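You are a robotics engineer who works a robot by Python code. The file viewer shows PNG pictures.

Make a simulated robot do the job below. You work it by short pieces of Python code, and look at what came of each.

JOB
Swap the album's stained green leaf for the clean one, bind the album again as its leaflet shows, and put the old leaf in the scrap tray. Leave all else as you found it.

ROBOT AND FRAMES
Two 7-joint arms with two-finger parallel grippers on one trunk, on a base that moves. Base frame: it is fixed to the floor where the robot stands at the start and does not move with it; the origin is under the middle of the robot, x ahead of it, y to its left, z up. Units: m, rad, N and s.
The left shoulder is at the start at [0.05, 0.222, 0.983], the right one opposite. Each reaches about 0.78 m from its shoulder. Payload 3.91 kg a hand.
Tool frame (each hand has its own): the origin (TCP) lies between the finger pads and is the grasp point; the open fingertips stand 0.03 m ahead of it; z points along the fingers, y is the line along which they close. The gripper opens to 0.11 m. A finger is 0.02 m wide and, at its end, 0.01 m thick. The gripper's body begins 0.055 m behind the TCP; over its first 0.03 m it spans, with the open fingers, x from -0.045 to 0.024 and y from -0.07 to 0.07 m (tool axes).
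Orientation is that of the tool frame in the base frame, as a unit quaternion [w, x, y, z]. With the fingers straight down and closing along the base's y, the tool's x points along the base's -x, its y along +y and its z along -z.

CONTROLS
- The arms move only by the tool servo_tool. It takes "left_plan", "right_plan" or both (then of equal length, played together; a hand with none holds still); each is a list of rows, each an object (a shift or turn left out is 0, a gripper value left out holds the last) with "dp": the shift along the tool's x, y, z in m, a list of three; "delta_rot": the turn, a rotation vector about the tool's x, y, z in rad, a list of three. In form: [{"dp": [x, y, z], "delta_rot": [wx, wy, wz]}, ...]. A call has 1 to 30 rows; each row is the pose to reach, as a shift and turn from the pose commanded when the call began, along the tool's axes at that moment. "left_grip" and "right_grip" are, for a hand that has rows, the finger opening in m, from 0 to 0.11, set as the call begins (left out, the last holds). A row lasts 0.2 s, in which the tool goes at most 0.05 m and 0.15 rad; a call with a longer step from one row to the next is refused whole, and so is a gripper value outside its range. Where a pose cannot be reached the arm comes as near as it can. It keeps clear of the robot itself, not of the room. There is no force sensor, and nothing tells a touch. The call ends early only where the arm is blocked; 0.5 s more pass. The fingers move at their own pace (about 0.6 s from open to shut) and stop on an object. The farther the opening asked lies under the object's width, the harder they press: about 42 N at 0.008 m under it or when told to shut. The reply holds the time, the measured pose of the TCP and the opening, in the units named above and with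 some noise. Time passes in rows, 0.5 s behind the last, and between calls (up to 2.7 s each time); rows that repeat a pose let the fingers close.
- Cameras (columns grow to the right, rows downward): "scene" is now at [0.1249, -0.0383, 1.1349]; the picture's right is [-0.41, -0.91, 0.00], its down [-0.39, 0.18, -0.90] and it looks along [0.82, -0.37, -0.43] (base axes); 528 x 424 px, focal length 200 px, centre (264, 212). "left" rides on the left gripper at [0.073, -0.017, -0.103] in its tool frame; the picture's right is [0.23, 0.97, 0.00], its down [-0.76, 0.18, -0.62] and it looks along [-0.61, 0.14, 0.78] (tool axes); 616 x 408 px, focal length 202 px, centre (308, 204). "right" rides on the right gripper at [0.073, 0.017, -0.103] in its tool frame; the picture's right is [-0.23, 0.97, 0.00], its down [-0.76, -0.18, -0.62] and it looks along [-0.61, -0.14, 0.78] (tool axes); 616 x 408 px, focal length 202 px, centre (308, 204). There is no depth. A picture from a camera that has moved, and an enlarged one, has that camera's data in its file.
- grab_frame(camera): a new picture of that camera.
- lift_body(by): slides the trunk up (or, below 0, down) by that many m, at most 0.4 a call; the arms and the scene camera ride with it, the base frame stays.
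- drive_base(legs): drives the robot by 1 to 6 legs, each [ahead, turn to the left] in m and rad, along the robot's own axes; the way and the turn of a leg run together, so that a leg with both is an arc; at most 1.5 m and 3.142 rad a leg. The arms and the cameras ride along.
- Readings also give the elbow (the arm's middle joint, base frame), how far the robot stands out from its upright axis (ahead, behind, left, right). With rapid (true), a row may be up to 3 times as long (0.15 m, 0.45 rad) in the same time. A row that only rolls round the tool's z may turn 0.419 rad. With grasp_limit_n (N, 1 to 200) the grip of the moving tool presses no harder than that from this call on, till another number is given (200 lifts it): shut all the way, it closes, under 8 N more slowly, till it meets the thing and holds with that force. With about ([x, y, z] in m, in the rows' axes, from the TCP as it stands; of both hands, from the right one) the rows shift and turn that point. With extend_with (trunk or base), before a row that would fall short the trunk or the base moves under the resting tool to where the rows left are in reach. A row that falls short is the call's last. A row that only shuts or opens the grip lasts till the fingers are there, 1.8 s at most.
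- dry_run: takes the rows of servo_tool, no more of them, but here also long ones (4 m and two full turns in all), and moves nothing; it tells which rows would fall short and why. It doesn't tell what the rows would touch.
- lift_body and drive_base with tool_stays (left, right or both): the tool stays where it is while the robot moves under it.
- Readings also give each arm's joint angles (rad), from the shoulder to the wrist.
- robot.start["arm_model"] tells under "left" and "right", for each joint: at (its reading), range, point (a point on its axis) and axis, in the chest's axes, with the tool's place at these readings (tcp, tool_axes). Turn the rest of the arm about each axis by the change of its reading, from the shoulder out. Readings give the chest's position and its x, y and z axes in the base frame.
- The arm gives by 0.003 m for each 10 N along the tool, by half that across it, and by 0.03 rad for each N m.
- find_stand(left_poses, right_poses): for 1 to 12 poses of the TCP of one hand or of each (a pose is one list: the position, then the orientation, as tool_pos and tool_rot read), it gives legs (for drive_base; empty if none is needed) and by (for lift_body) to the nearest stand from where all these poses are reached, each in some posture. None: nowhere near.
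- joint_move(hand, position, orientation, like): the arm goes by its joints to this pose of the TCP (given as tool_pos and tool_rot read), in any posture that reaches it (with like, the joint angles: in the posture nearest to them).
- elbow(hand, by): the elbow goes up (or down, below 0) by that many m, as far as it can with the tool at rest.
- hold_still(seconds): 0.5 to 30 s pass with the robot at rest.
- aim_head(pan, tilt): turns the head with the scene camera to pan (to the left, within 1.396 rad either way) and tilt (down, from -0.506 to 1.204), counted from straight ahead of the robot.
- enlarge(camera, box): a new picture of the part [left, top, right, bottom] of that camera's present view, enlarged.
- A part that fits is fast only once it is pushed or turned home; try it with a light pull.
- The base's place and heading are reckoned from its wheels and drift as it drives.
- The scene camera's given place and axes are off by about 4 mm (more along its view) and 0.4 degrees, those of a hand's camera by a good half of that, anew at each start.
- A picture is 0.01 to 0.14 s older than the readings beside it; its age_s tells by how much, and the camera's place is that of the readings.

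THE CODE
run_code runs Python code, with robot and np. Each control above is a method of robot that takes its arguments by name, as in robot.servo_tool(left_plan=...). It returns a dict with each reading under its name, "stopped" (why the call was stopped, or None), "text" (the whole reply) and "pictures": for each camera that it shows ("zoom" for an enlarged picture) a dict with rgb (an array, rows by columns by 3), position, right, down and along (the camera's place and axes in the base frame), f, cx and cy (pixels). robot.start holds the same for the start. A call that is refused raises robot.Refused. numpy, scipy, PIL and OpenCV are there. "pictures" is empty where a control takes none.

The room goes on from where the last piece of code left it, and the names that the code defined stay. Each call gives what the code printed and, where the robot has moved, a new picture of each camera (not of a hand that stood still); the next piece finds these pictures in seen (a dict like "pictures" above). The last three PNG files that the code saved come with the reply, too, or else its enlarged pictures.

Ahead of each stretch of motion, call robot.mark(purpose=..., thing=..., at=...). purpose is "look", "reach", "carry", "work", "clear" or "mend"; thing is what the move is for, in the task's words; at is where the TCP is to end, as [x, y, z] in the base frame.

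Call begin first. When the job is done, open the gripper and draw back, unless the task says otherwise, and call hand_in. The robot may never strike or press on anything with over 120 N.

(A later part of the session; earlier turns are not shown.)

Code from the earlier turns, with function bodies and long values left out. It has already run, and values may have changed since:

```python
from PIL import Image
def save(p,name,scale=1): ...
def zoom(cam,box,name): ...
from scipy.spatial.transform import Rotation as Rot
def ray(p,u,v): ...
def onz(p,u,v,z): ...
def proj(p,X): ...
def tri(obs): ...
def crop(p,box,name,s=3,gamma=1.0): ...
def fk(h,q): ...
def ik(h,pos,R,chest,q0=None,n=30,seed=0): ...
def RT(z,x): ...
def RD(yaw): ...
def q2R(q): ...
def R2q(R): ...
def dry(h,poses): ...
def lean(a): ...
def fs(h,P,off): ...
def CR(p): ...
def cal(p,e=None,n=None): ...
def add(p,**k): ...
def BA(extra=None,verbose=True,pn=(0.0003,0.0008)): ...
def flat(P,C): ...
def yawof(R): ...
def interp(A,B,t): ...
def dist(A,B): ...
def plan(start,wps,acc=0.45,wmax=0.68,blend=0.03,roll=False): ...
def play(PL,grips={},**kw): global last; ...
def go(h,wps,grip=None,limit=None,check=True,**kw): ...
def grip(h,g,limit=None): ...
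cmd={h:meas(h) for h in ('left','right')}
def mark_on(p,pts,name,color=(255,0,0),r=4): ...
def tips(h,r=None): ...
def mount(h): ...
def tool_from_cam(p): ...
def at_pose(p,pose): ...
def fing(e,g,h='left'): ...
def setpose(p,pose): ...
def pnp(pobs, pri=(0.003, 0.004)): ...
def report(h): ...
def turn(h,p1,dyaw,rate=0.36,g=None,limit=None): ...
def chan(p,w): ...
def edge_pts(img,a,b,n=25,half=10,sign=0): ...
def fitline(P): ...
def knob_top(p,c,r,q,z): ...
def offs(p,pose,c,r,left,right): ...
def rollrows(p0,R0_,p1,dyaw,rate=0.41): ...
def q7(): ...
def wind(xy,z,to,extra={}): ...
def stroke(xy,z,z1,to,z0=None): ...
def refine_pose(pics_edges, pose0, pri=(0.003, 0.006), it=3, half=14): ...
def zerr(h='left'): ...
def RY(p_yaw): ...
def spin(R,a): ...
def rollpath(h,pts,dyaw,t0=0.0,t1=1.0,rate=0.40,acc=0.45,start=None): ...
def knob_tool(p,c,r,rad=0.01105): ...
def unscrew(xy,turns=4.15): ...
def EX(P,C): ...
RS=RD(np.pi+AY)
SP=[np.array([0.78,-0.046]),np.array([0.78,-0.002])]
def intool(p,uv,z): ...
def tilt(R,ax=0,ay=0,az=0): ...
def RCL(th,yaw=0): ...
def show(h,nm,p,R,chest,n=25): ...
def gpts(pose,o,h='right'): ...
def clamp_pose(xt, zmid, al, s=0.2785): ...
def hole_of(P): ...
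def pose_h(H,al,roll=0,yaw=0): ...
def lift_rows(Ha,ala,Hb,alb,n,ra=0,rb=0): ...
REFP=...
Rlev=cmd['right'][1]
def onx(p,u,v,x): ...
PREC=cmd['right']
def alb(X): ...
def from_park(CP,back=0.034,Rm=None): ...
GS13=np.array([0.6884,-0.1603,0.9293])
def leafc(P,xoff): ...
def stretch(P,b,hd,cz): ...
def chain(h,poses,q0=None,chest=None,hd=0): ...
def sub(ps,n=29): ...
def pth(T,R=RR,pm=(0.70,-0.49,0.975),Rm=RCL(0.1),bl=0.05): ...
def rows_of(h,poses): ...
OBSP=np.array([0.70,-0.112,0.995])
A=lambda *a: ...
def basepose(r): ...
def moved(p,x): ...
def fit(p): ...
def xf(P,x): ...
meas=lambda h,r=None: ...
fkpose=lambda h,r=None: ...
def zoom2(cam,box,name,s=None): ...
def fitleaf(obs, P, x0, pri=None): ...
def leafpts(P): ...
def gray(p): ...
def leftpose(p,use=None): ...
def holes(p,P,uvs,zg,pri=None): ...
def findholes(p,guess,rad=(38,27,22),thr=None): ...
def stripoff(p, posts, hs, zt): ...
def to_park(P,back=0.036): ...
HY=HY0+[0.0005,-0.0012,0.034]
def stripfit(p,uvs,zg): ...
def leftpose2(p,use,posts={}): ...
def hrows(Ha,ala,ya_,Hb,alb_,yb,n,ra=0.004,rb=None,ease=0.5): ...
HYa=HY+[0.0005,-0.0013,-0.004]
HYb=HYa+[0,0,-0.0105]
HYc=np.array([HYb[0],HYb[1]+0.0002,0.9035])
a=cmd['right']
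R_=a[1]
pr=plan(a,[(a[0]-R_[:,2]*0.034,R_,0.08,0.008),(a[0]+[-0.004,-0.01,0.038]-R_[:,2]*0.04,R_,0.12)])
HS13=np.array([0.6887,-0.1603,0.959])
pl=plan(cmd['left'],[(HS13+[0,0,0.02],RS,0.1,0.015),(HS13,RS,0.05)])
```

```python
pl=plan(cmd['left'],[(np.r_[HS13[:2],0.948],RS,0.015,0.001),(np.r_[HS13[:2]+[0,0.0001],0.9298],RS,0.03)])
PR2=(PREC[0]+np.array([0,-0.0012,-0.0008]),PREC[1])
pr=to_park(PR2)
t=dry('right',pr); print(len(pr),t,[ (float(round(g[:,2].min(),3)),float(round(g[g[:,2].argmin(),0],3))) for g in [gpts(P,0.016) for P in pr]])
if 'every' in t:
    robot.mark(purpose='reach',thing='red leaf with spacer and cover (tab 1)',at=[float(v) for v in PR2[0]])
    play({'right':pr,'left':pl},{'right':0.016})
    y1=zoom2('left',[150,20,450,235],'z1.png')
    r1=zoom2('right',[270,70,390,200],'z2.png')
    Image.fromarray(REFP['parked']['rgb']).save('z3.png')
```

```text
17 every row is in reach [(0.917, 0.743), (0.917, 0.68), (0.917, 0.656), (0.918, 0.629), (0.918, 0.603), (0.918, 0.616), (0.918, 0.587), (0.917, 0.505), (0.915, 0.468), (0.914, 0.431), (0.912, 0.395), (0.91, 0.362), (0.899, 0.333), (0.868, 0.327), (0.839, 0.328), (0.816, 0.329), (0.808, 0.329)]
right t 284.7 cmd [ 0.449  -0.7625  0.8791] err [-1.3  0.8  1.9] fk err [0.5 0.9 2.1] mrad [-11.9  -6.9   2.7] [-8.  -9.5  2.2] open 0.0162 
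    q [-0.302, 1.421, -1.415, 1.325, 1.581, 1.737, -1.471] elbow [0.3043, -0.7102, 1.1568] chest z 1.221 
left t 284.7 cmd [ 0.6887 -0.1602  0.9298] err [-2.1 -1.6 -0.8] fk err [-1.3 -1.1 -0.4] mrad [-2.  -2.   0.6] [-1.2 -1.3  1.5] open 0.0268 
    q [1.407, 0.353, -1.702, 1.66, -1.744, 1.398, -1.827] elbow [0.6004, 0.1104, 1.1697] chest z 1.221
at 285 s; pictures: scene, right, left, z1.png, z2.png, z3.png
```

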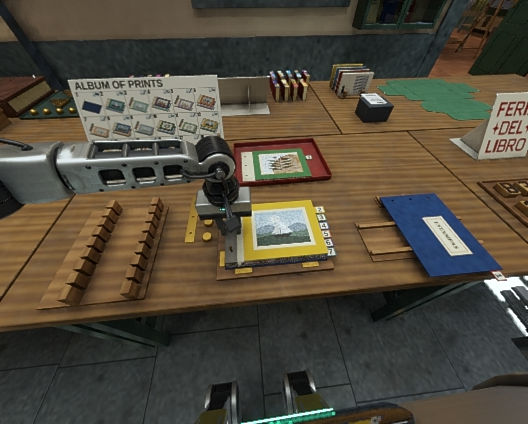

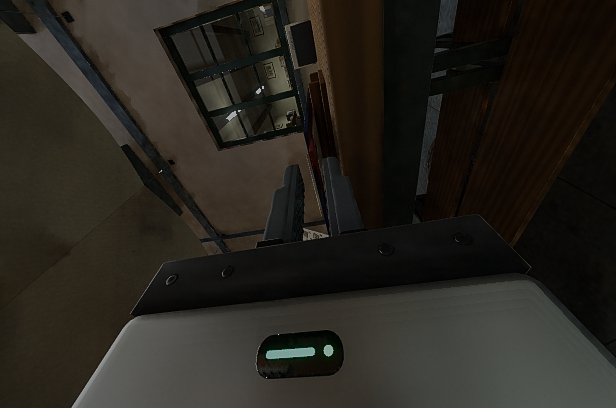

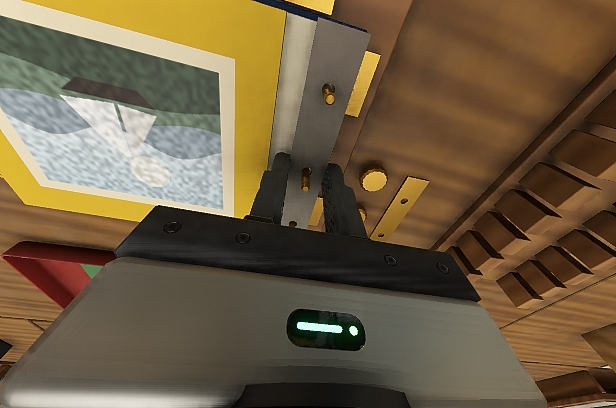

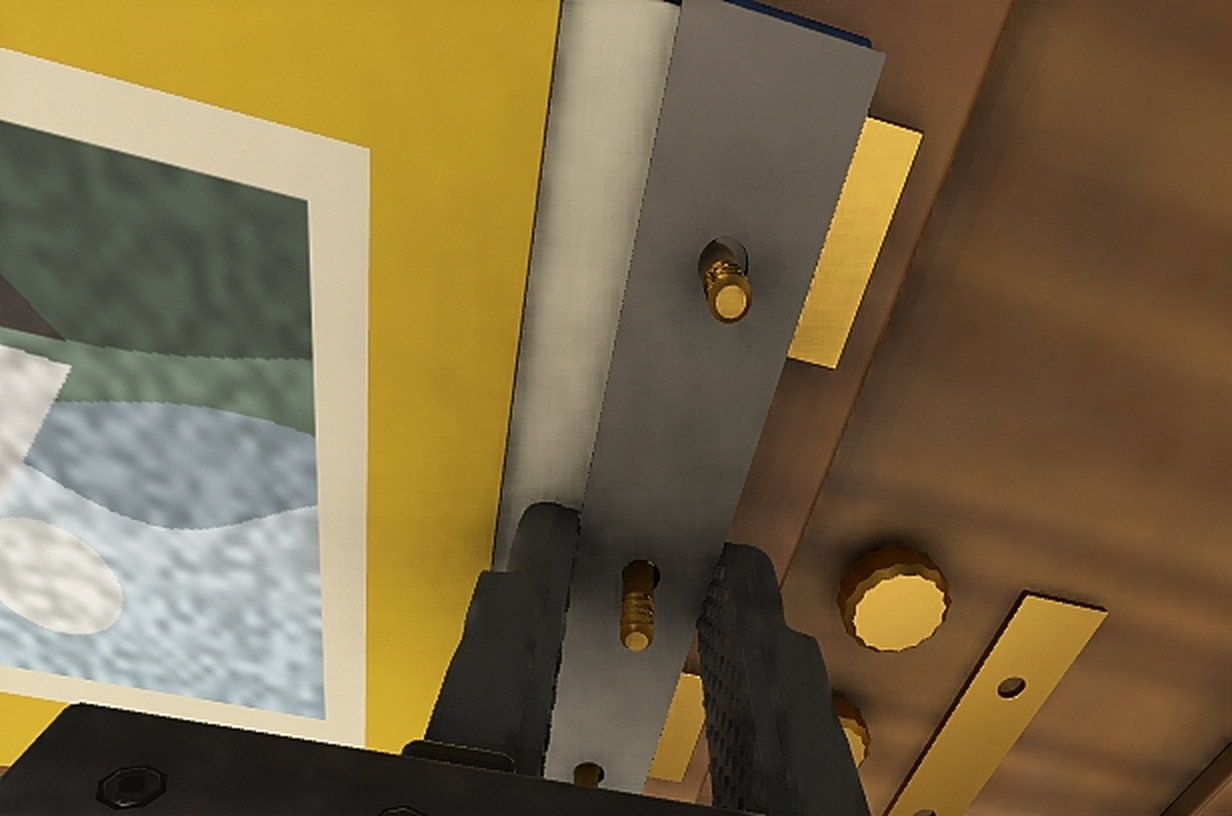

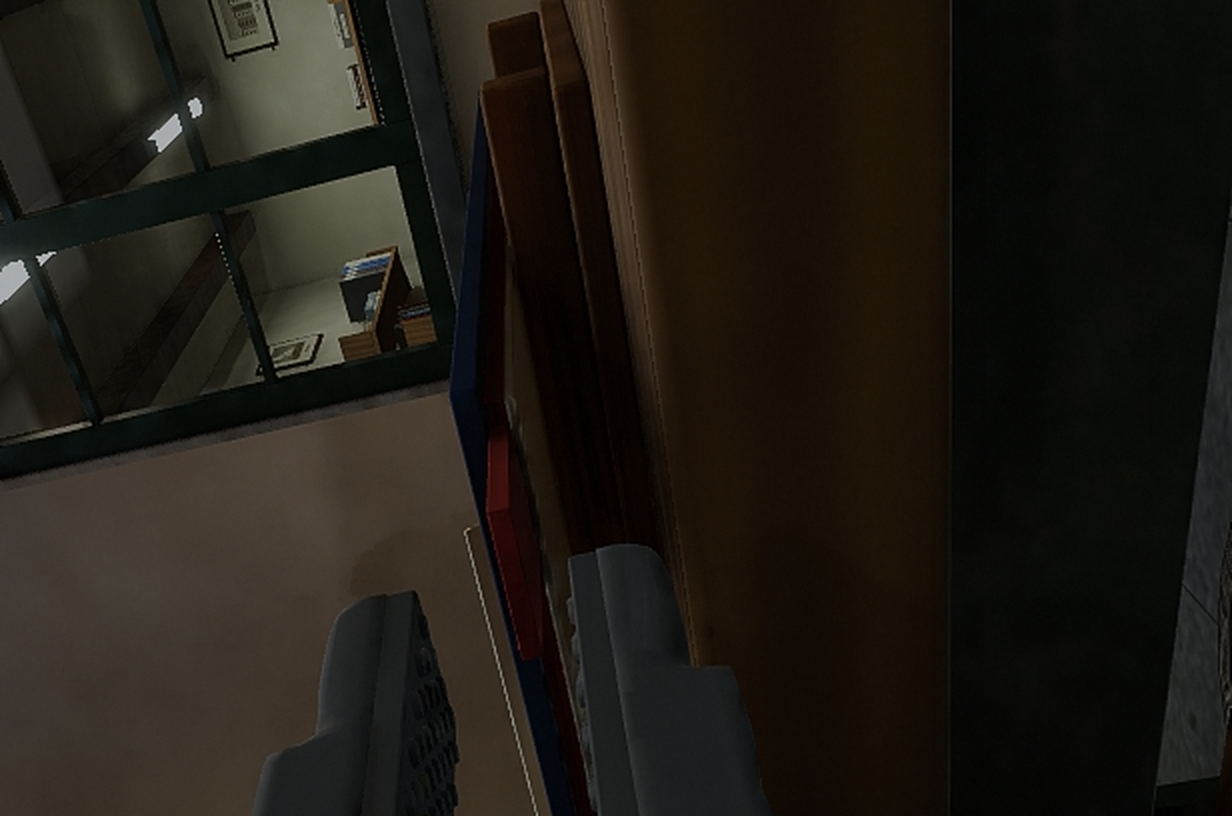

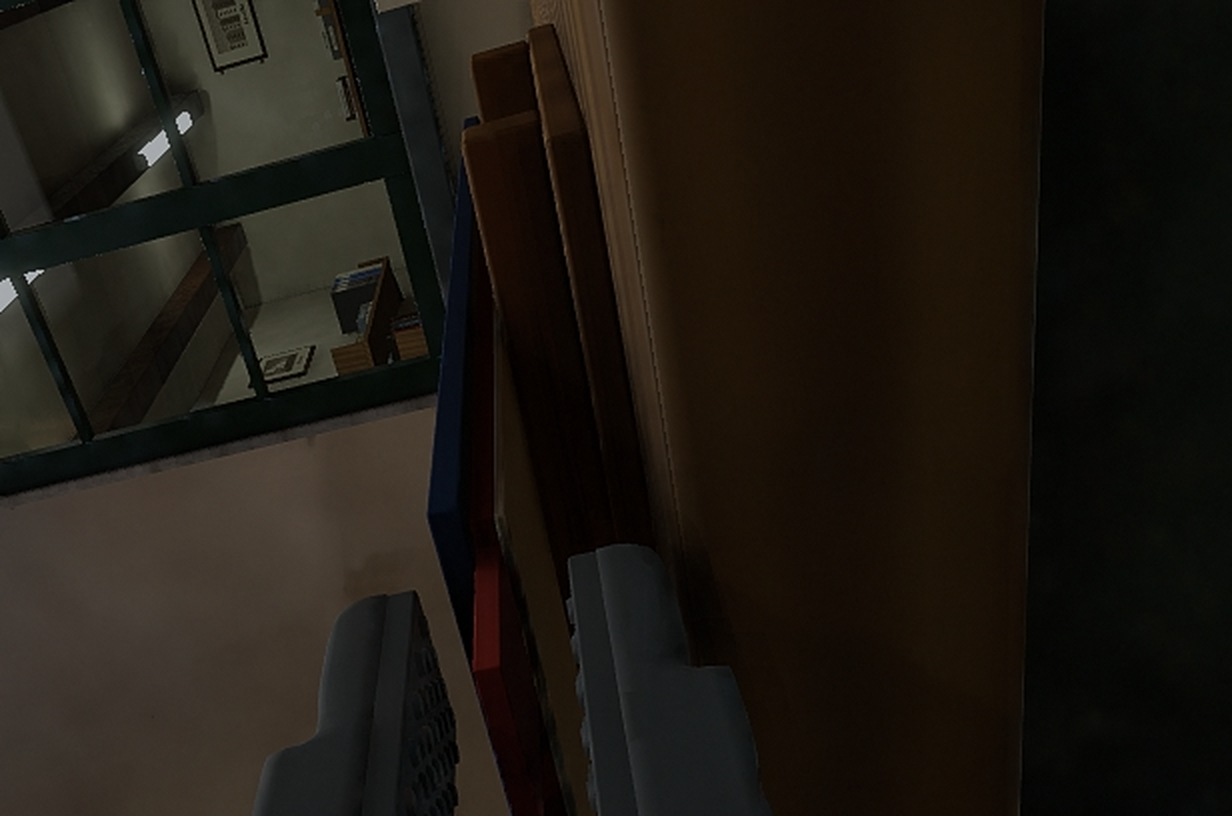

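```python
robot.mark(purpose='clear',thing='spacer for the yellow leaf',at=[0.6887,-0.1602,0.972])
play({'left':[cmd['left']]},{'left':0.0335})
PR3=(PREC[0]+np.array([0.0003,-0.0010,-0.0012]),Rot.from_rotvec([0.005,0.006,-0.002]).as_matrix()@PREC[1])
pl=plan(cmd['left'],[(cmd['left'][0]+[0,0,0.038],RS,0.1,0.008),((0.765,-0.06,0.96),RS,0.2,0.04),(np.r_[SP[0]+[0.0015,0.0006],0.925],RS,0.15,0.015),(np.r_[SP[0]+[0.0015,0.0006],0.905],RS,0.08)])
robot.mark(purpose='reach',thing='brass strip',at=[0.7815,-0.0454,0.89])
play({'left':pl,'right':plan(cmd['right'],[(PR3[0],PR3[1],0.05)])})
y1=zoom2('left',[150,20,450,235],'z1.png')
r1=zoom2('right',[270,70,390,200],'z2.png')
s1=zoom2('scene',[370,180,520,295],'z3.png')
```

```text
left t 285.2 cmd [ 0.6887 -0.1602  0.9298] err [-2.1 -1.5 -0.8] fk err [-1.  -1.6  0.2] mrad [-4.  -4.   0.6] [-3.  -2.   1.8] open 0.0338 
    q [1.407, 0.353, -1.7, 1.66, -1.744, 1.398, -1.827] elbow [0.5996, 0.1124, 1.1701] chest z 1.221 
left t 287.4 cmd [ 0.7815 -0.0454  0.905 ] err [-1.9 -0.7 -1.6] fk err [-1.6 -2.2 -1.3] mrad [-2.  -2.   0.6] [-1.6 -0.1 -1.4] open 0.0338 
    q [1.368, 0.506, -1.679, 1.344, -1.7, 1.33, -2.299] elbow [0.5832, 0.1513, 1.166] chest z 1.221 
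right t 287.4 cmd [ 0.4853 -0.763   0.879 ] err [0.1 2.  1.5] fk err [0.8 0.3 2.4] mrad [-4.8 -3.1  2.7] [-5.4 -1.8  4.5] open 0.0162 
    q [-0.241, 1.445, -1.37, 1.351, 1.567, 1.618, -1.468] elbow [0.3117, -0.71, 1.1671] chest z 1.221
at 287 s; pictures: scene, right, left, z1.png, z2.png, z3.png
```

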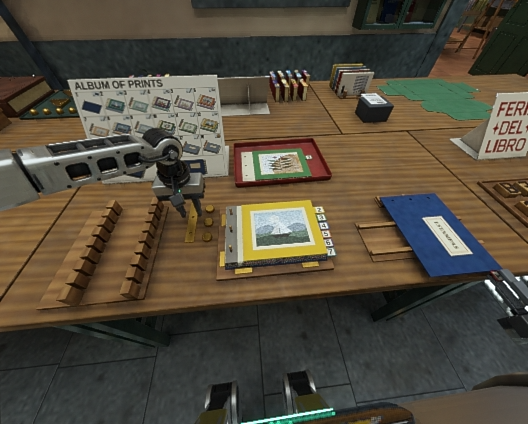

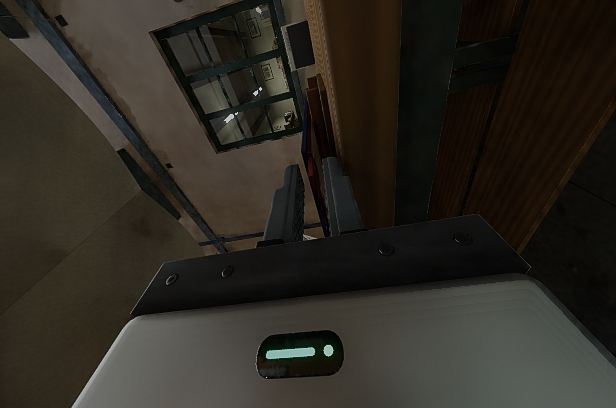

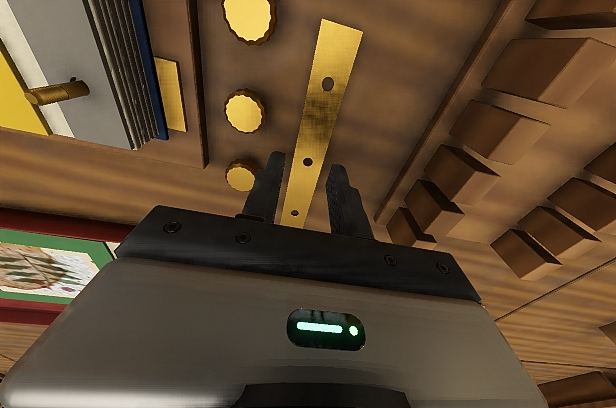

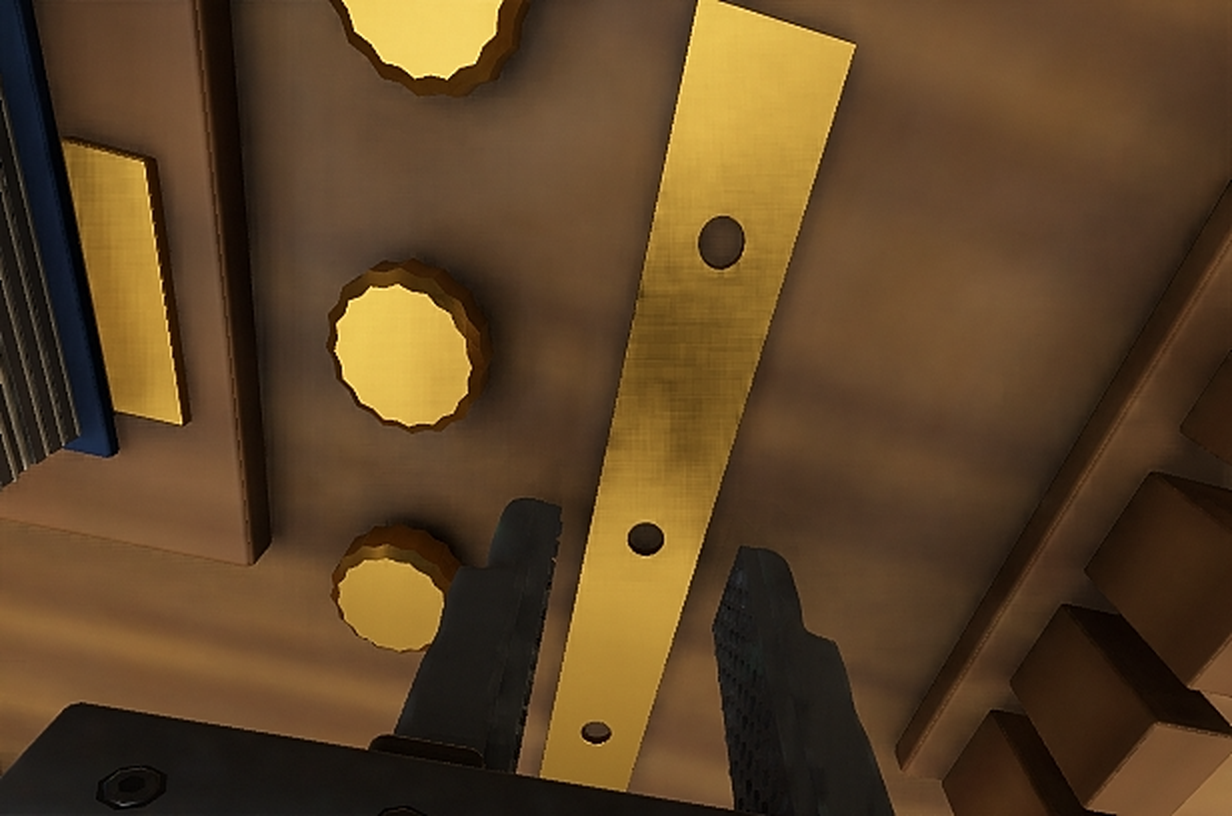

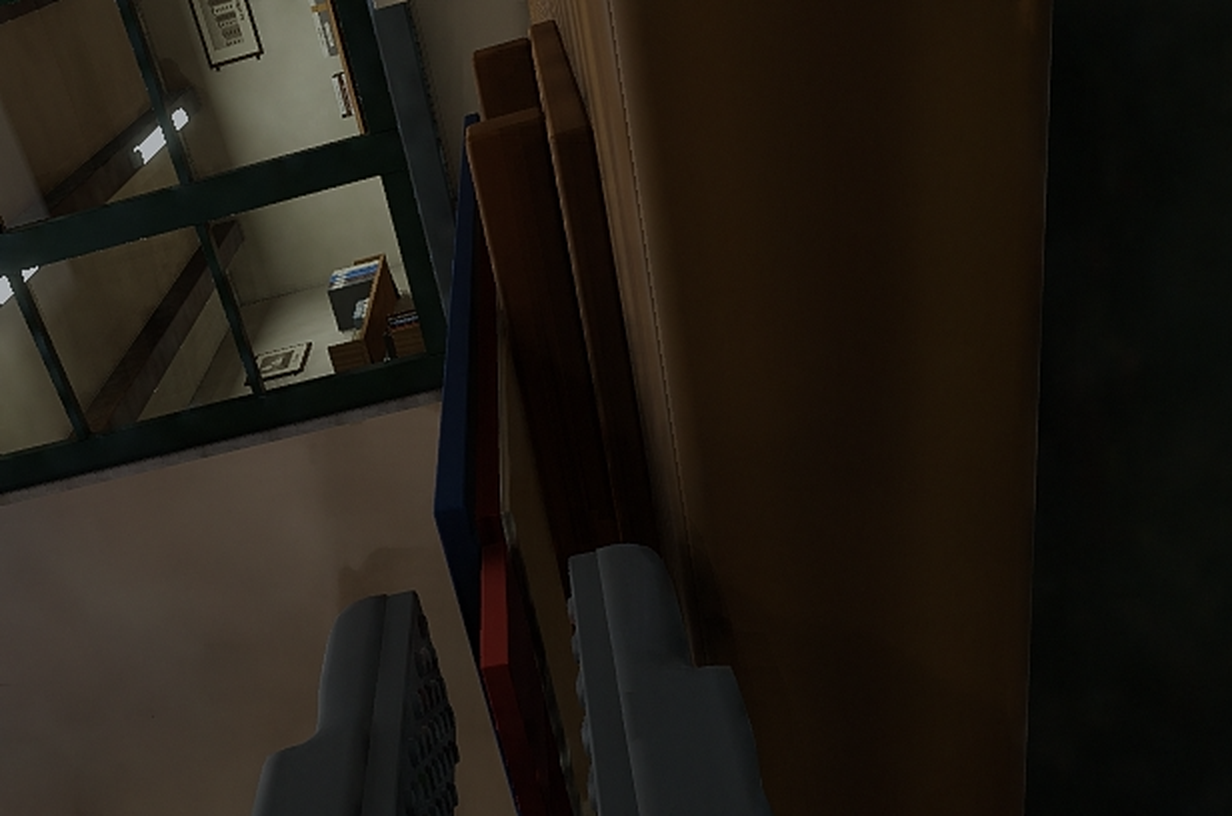

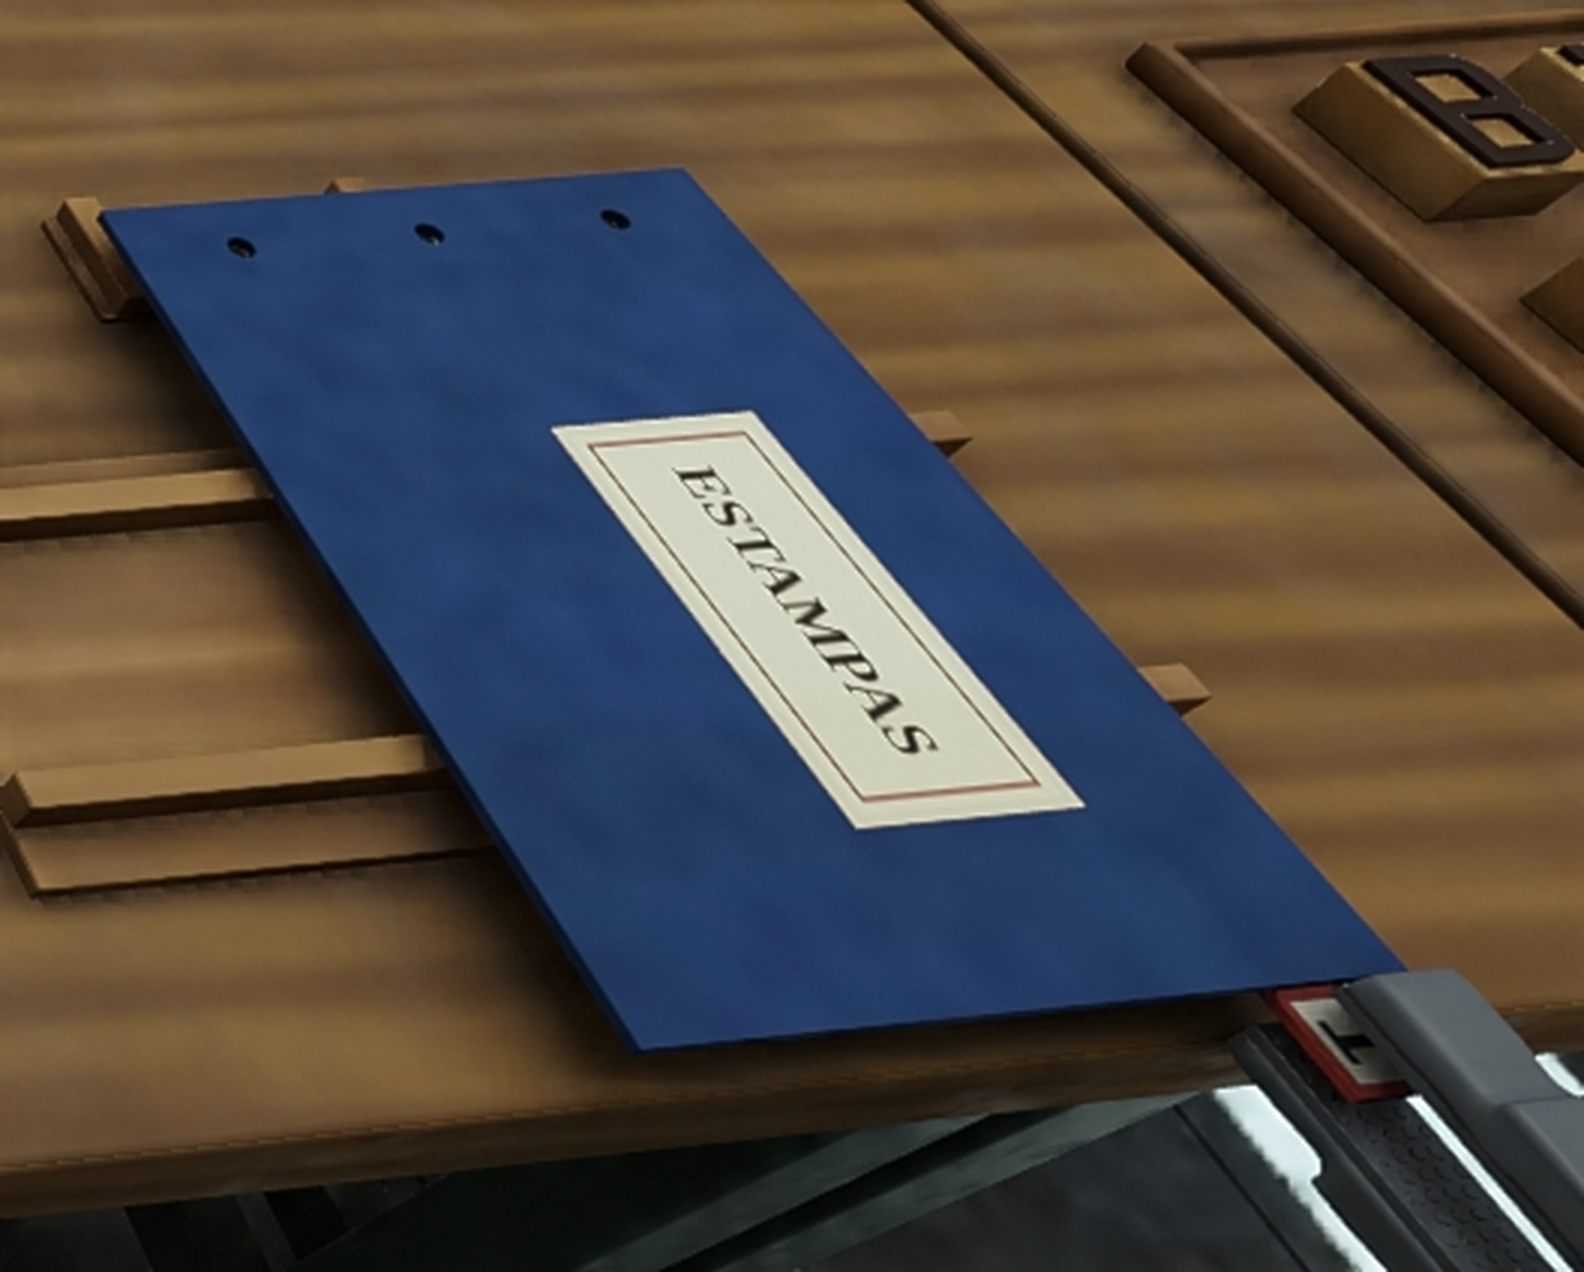

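```python
x,r=stripfit(y1,[(721.5,242),(645.5,538.5),(596,732)],0.8635); print(np.round(x,4),r)
GB=np.array([x[0]-0.0002,x[1],0.8905]); print(GB)
PR4=(PR3[0]+[0,-0.0003,-0.0006],PR3[1])
robot.mark(purpose='reach',thing='brass strip, and red leaf (tab 1)',at=[float(v) for v in GB])
pl=plan(cmd['left'],[(GB,RS,0.04)])
play({'left':pl,'right':[PR4]*len(pl)})
play({'left':[cmd['left']],'right':[PR4]},{'left':0.018,'right':0.0})
y1=zoom2('left',[150,20,450,235],'z1.png')
r1=zoom2('right',[270,70,390,200],'z2.png')
```

```text
[ 0.7805 -0.0448  0.863  -0.0198 -0.0011] [-0.   0.1  0.1 -0.2 -0.1  0.1]
[ 0.7803 -0.0448  0.8905]
left t 288.3 cmd [ 0.7803 -0.0448  0.8905] err [-3.3 -1.9 -0.3] fk err [-2.  -2.5 -0.7] mrad [-2.  -2.   0.6] [-0.6  0.7  0.9] open 0.0341 
    q [1.344, 0.499, -1.688, 1.328, -1.714, 1.306, -2.3] elbow [0.5811, 0.153, 1.1585] chest z 1.221 
right t 288.3 cmd [ 0.4853 -0.7633  0.8784] err [0.7 2.7 2.3] fk err [0.9 0.2 2.5] mrad [-4.8 -3.1  2.7] [-6.5 -3.8  3.6] open 0.0162 
    q [-0.241, 1.442, -1.368, 1.347, 1.567, 1.618, -1.468] elbow [0.3116, -0.7093, 1.1674] chest z 1.221 
left t 289.1 cmd [ 0.7803 -0.0448  0.8905] err [-3.4 -1.9 -0.3] fk err [-1.2 -2.5  0.1] mrad [0.  0.  2.6] [-0.7 -1.2  0.9] open 0.0233 
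    q [1.346, 0.499, -1.688, 1.328, -1.714, 1.306, -2.3] elbow [0.5811, 0.153, 1.1585] chest z 1.221 
right t 289.1 cmd [ 0.4853 -0.7633  0.8784] err [0.7 2.7 2.6] fk err [0.5 0.8 2.1] mrad [-6.7 -1.1  2.8] [-6.6 -1.8  3.7] open 0.0019 
    q [-0.241, 1.442, -1.37, 1.349, 1.567, 1.618, -1.47] elbow [0.3116, -0.7093, 1.1674] chest z 1.221
at 289 s; pictures: scene, right, left, z1.png, z2.png
```

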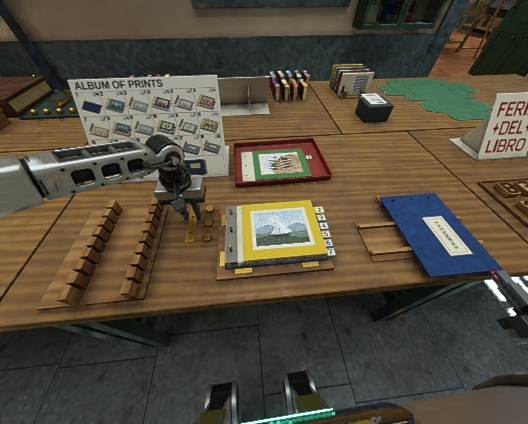

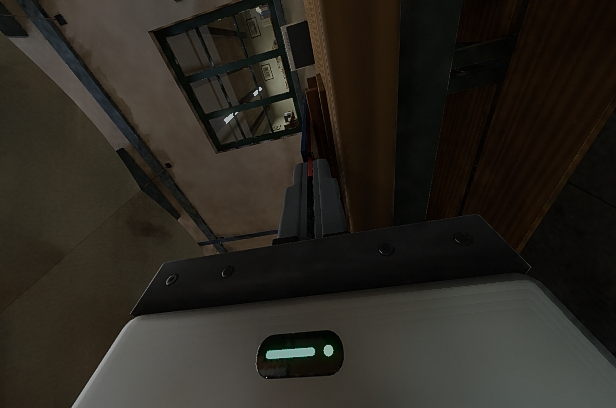

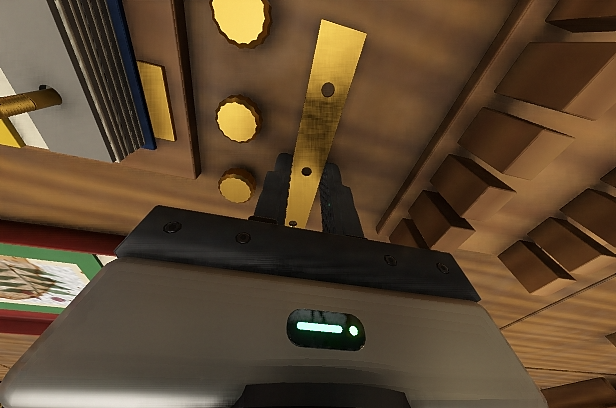

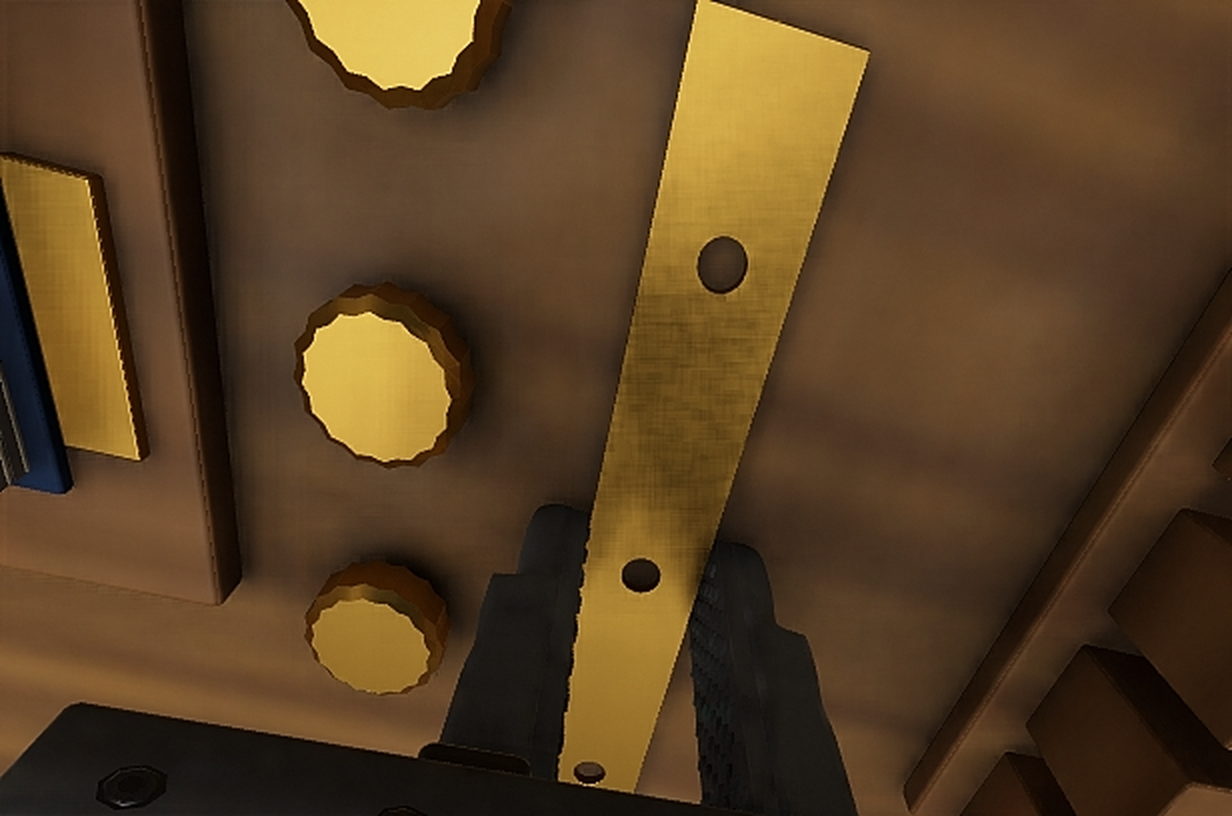

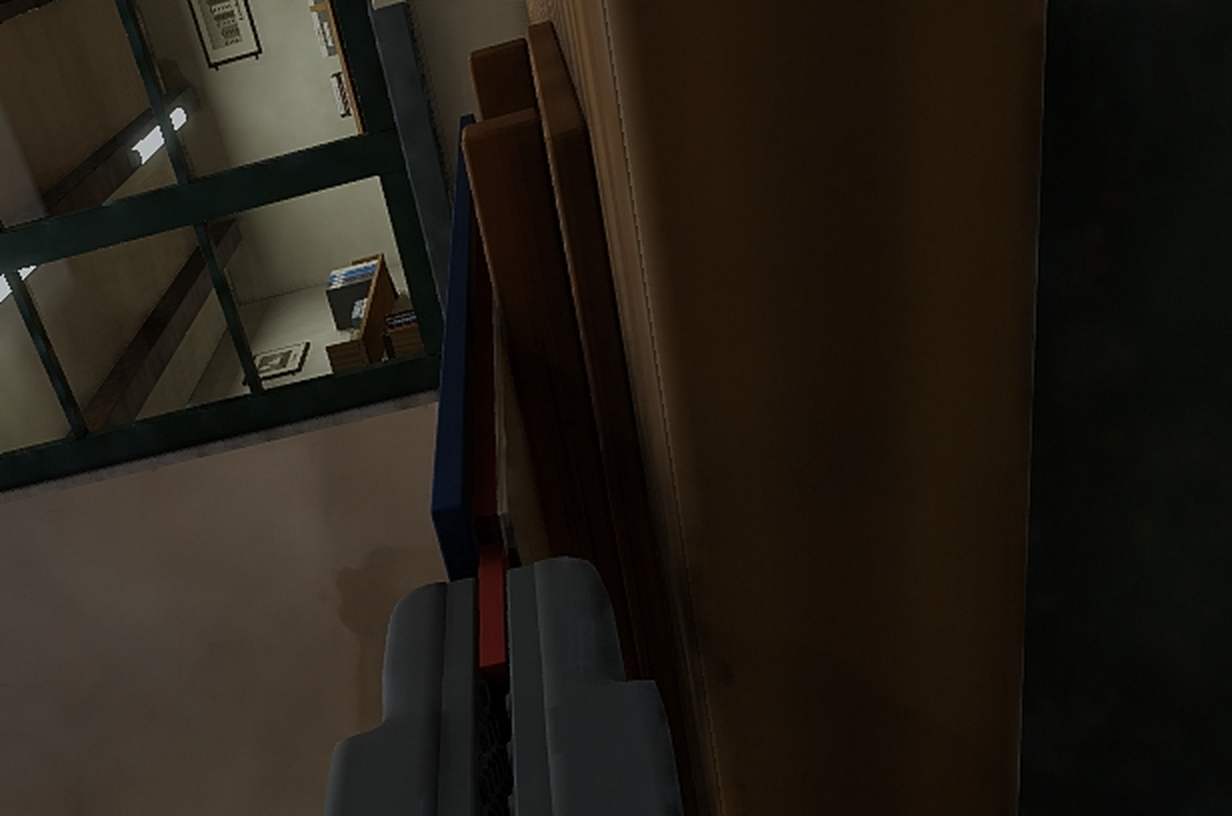

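```python
print(REFP['cmd'][0],REFP['hole'])
HP=np.array(REFP['hole'])+[0.0003,-0.0012,0.001]; PHP=pose_h(HP,-0.015,0.014)
RPk=spin(Rlev,np.arctan2(PR4[1][1,2],PR4[1][0,2])-np.arctan2(Rlev[1,2],Rlev[0,2]))
pr=plan(cmd['right'],[(PR4[0]+[0,0,0.014],RPk,0.025,0.004),(PR4[0]+[0,0,0.088],RPk,0.12,0.035),((0.63,-0.62,0.975),spin(Rlev,-0.8),0.16,0.08),(PHP[0]+[0,-0.02,0.028],Rlev,0.16,0.018),(PHP[0],Rlev,0.05)],acc=0.22,wmax=0.55)
pl=plan(cmd['left'],[(np.r_[GB[:2],0.94],RS,0.1,0.02),(OBSP,RS,0.15)])
t=dry('right',sub(pr)); print(len(pr),len(pl),t)
if 'every' in t and len(pr)<=30:
    robot.mark(purpose='carry',thing='red leaf with spacer and cover',at=[0.7537,-0.4257,0.9352])
    play({'right':pr,'left':pl})
    y1=zoom2('left',[150,20,420,199],'z1.png')
    r1=zoom2('right',[220,60,460,240],'z2.png')
    Image.fromarray(REFP['left']['rgb']).save('z3.png')
```

```text
[ 0.7536 -0.4269  0.9399] {'position': array([ 0.6267, -0.1277,  1.098 ]), 'right': array([-0.2097,  0.9778,  0.    ]), 'down': array([0.764 , 0.1639, 0.624 ]), 'along': array([ 0.6102,  0.1309, -0.7814]), 'f': 2418.8, 'cx': 1112.4, 'cy': 2262.0, 'age_s': 0.115, 'rgb': array([[[33, 48, 74],
        [33, 48, 74],
        [34, 49, 75],
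        ...,
        [98, 68, 45],
        [99, 70, 47],
        [99, 70, 47]],

       [[33, 48, 74],
        [33, 48, 74],
        [34, 49, 75],
        ...,
        [96, 68, 44],
        [97, 68, 45],
        [97, 68, 45]],

       [[34, 49, 75],
        [34, 49, 75],
        [34, 49, 76],
        ...,
        [94, 67, 43],
        [94, 66, 42],
        [94, 66, 42]],

       ...,

       [[34, 52, 81],
        [34, 52, 81],
        [34, 51, 80],
        ...,
        [80, 59, 41],
        [80, 60, 41],
        [80, 60, 41]],

       [[35, 53, 82],
        [35, 53, 82],
        [35, 53, 81],
        ...,
        [81, 59, 42],
        [82, 60, 43],
        [82, 61, 43]],

       [[35, 53, 82],
        [35, 53, 82],
        [35, 53, 82],
        ...,
        [81, 59, 42],
        [82, 60, 43],
        [82, 61, 43]]], shape=(816, 1232, 3), dtype=uint8), 'raw': array([[[33, 48, 74],
        [35, 50, 76],
        [35, 50, 77],
        ...,
        [95, 66, 42],
        [97, 68, 44],
        [98, 69, 46]],

       [[34, 49, 76],
        [34, 49, 76],
        [33, 48, 76],
        ...,
        [96, 67, 43],
        [94, 67, 42],
        [93, 66, 41]],

       [[34, 49, 76],
        [33, 48, 76],
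        [34, 48, 76],
        ...,
        [98, 69, 45],
        [97, 69, 43],
        [97, 70, 43]],

       ...,

       [[35, 53, 82],
        [33, 51, 80],
        [34, 51, 80],
        ...,
        [80, 60, 41],
        [79, 59, 40],
        [80, 61, 42]],

       [[34, 52, 81],
        [33, 51, 79],
        [34, 51, 80],
        ...,
        [80, 58, 41],
        [80, 59, 41],
        [80, 60, 41]],

       [[35, 53, 82],
        [35, 53, 81],
        [33, 51, 79],
        ...,
        [80, 58, 41],
        [80, 58, 41],
        [82, 61, 43]]], shape=(408, 616, 3), dtype=uint8), 'cam': 'left', 'grp': ('left', 188.6), 'rep': (array([ 0.6254, -0.1277,  1.0963]), array([[-0.2105,  0.7638,  0.6102],
       [ 0.9776,  0.1648,  0.131 ],
       [-0.0005,  0.6241, -0.7813]])), 'pose': (array([ 0.7  , -0.112,  0.995]), array([[-0.9998,  0.0198,  0.    ],
       [ 0.0198,  0.9998,  0.    ],
       [ 0.    ,  0.    , -1.    ]]))}
Traceback (most recent call last):
  File "code139", line 3, in <module>
    HP=np.array(REFP['hole'])+[0.0003,-0.0012,0.001]; PHP=pose_h(HP,-0.015,0.014)
       ~~~~~~~~~~~~~~~~~~~~~~^~~~~~~~~~~~~~~~~~~~~~~
TypeError: unsupported operand type(s) for +: 'dict' and 'float'
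at 289 s; pictures: none, as the robot has not moved
```

```python
HP=hole_of(REFP['cmd'])+[0.0003,-0.0012,0.001]; PHP=pose_h(HP,-0.015,0.014); print(HP,PHP[0],dist(PHP,(PHP[0],Rlev)))
RPk=spin(Rlev,np.arctan2(PR4[1][1,2],PR4[1][0,2])-np.arctan2(Rlev[1,2],Rlev[0,2]))
pr=plan(cmd['right'],[(PR4[0]+[0,0,0.014],RPk,0.025,0.004),(PR4[0]+[0,0,0.088],RPk,0.12,0.035),((0.63,-0.62,0.975),spin(Rlev,-0.8),0.16,0.08),(PHP[0]+[0,-0.02,0.028],Rlev,0.16,0.018),(PHP[0],Rlev,0.05)],acc=0.22,wmax=0.55)
pl=plan(cmd['left'],[(np.r_[GB[:2],0.94],RS,0.1,0.02),(OBSP,RS,0.15)])
t=dry('right',sub(pr)); print(len(pr),len(pl),t)
if 'every' in t and len(pr)<=30:
    robot.mark(purpose='carry',thing='red leaf with spacer and cover',at=[0.7537,-0.4257,0.9352])
    play({'right':pr,'left':pl})
    y1=zoom2('left',[150,20,420,199],'z1.png')
    r1=zoom2('right',[220,60,460,240],'z2.png')
    Image.fromarray(REFP['left']['rgb']).save('z3.png')
```

```text
[ 0.7593 -0.1622  0.9448] [ 0.7539 -0.4281  0.9409] (np.float64(0.0), np.float64(1.734723475976807e-18))
29 8 every row is in reach
right t 295.7 cmd [ 0.7539 -0.4281  0.9409] err [-0.9  2.   1.3] fk err [ 0.  -0.5  0.9] mrad [-6.3  0.3  2.7] [-6.5  1.5  0.1] open 0.0019 
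    q [0.766, 0.719, -1.011, 0.813, -0.396, 1.546, -0.394] elbow [0.4897, -0.6007, 1.0604] chest z 1.2244 
left t 295.7 cmd [ 0.7   -0.112  0.995] err [-2.3  1.4  0.9] fk err [-2.  -0.7  1.2] mrad [0.  0.  2.6] [-0.8 -1.   0.9] open 0.0233 
    q [1.522, 0.513, -1.635, 1.756, -1.63, 1.491, -1.913] elbow [0.5879, 0.1554, 1.2101] chest z 1.2244
at 296 s; pictures: scene, right, left, z1.png, z2.png, z3.png
```

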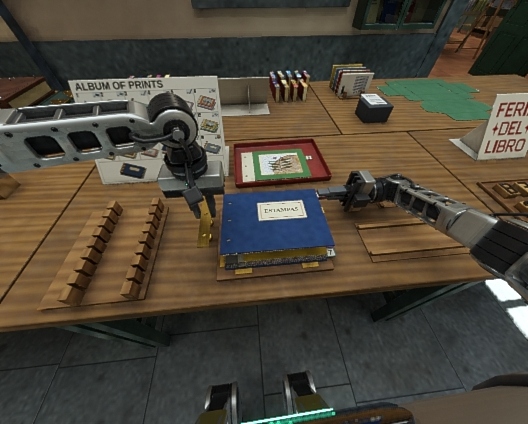

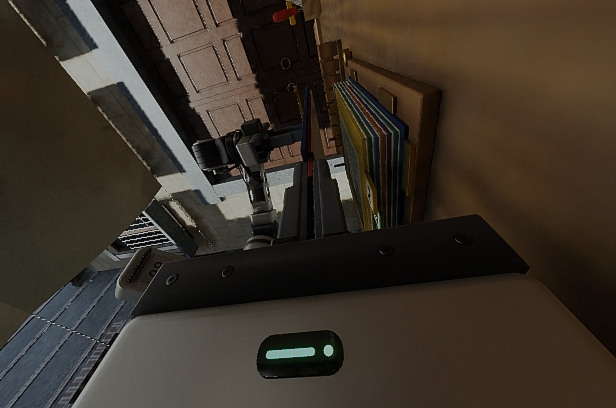

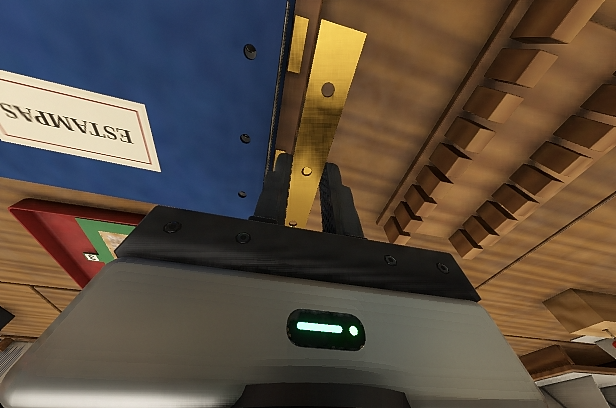

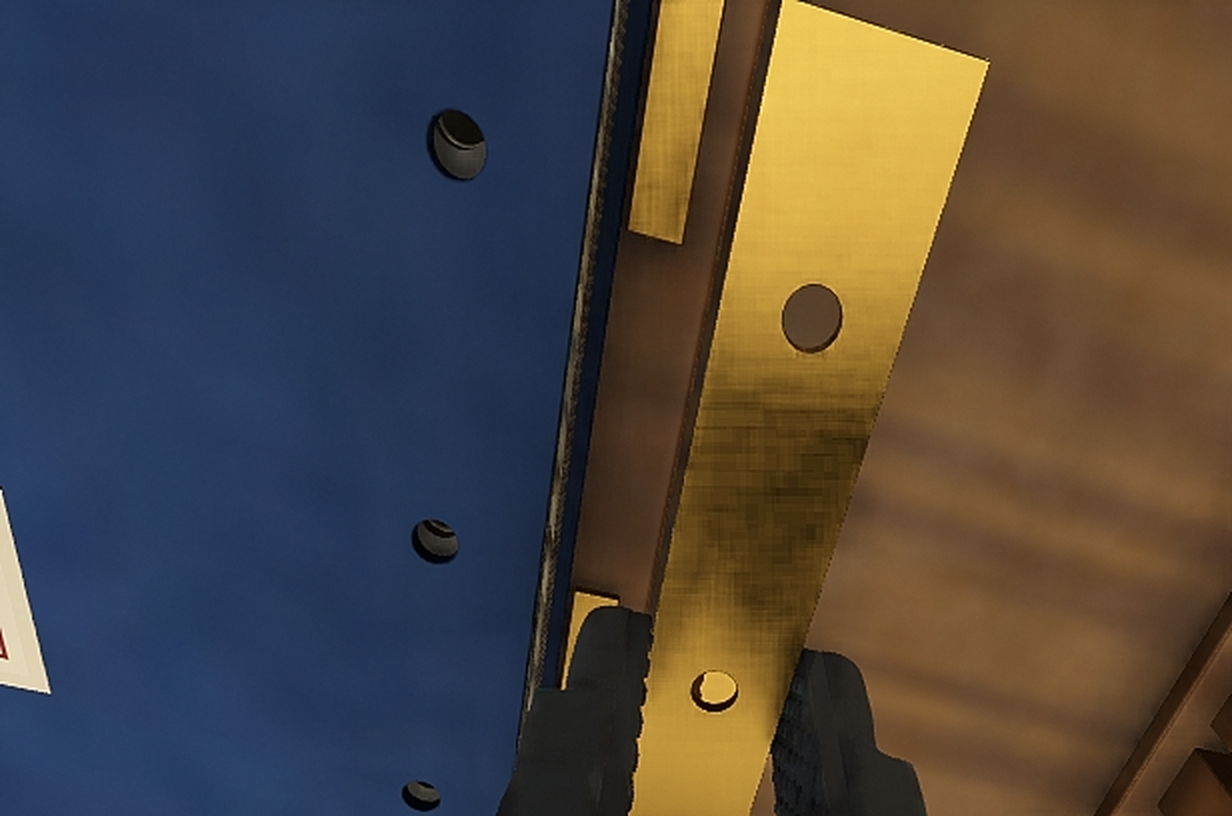

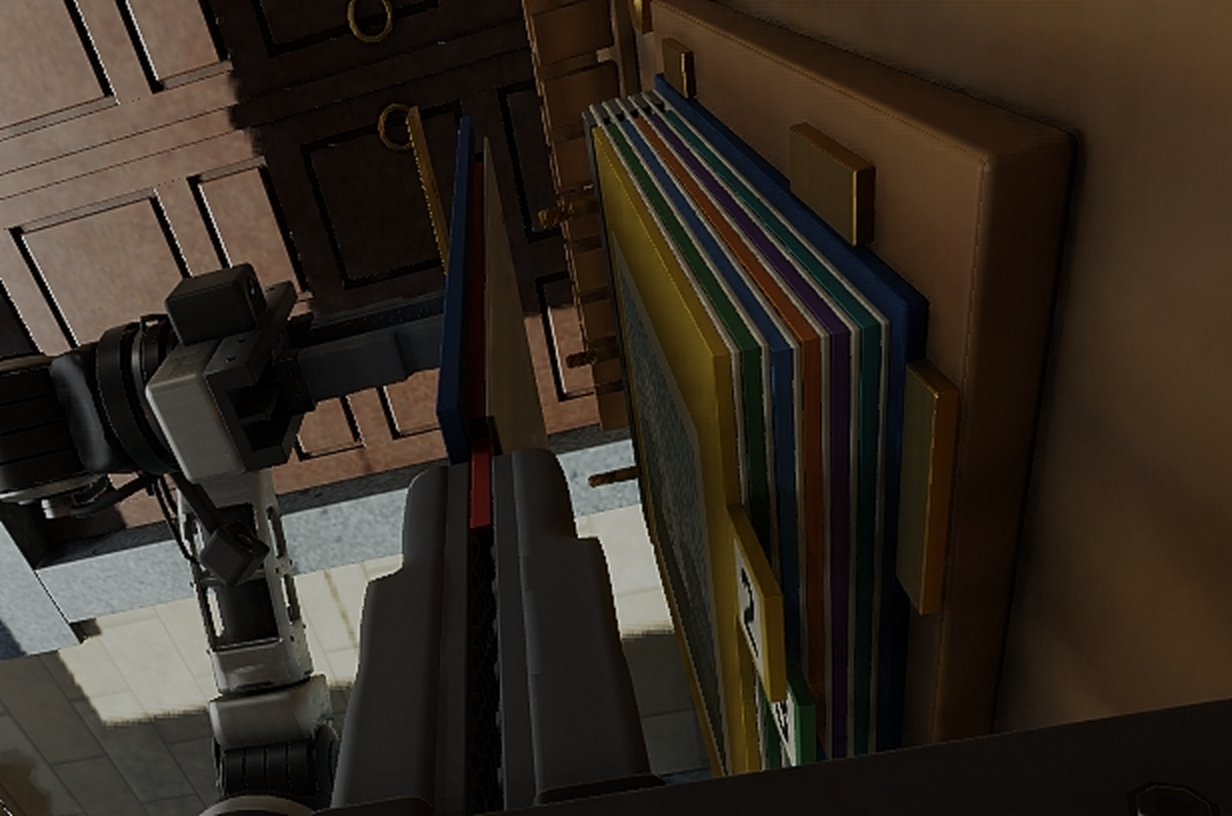

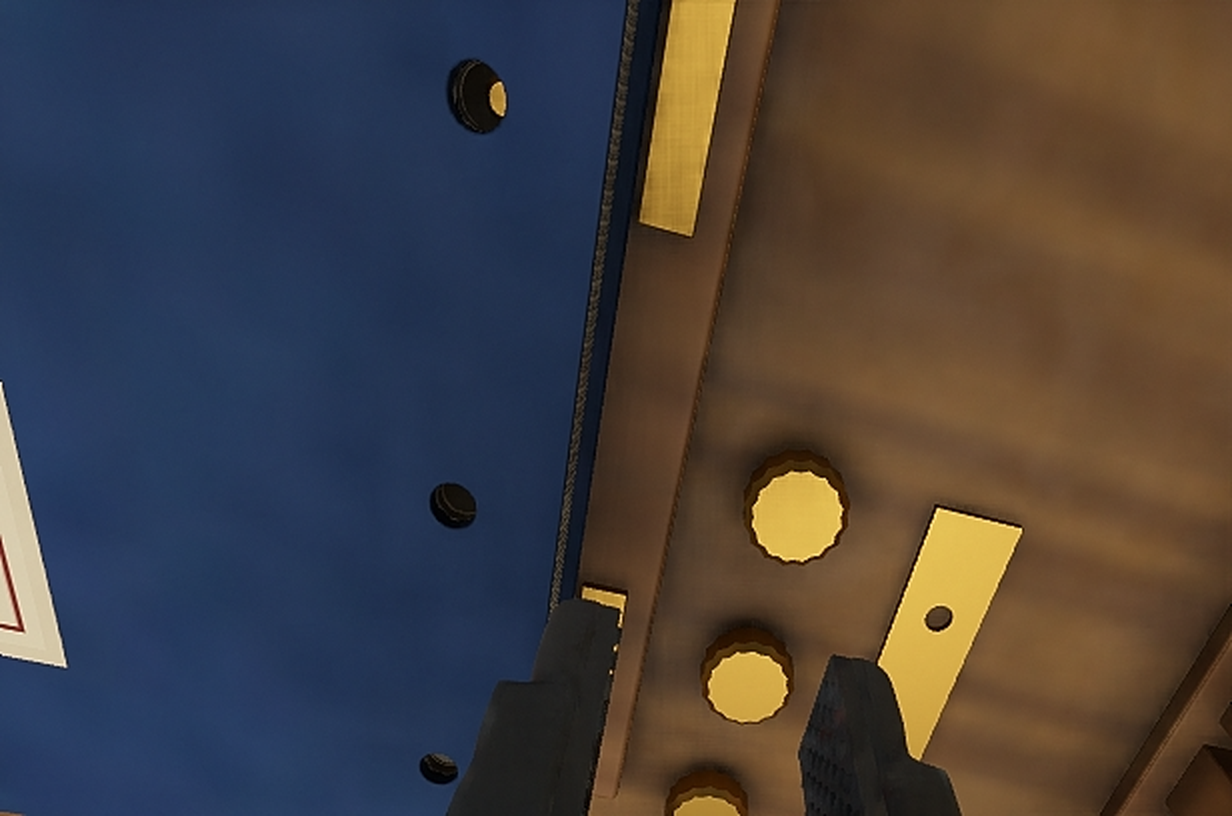

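```python
h1=zoom2('left',[232,33,282,68],'z1.png')
h2=zoom2('left',[222,122,272,155],'z2.png')
h3=zoom2('scene',[210,235,270,280],'z3.png')
```

```text
at 296 s; pictures: z1.png, z2.png, z3.png
```

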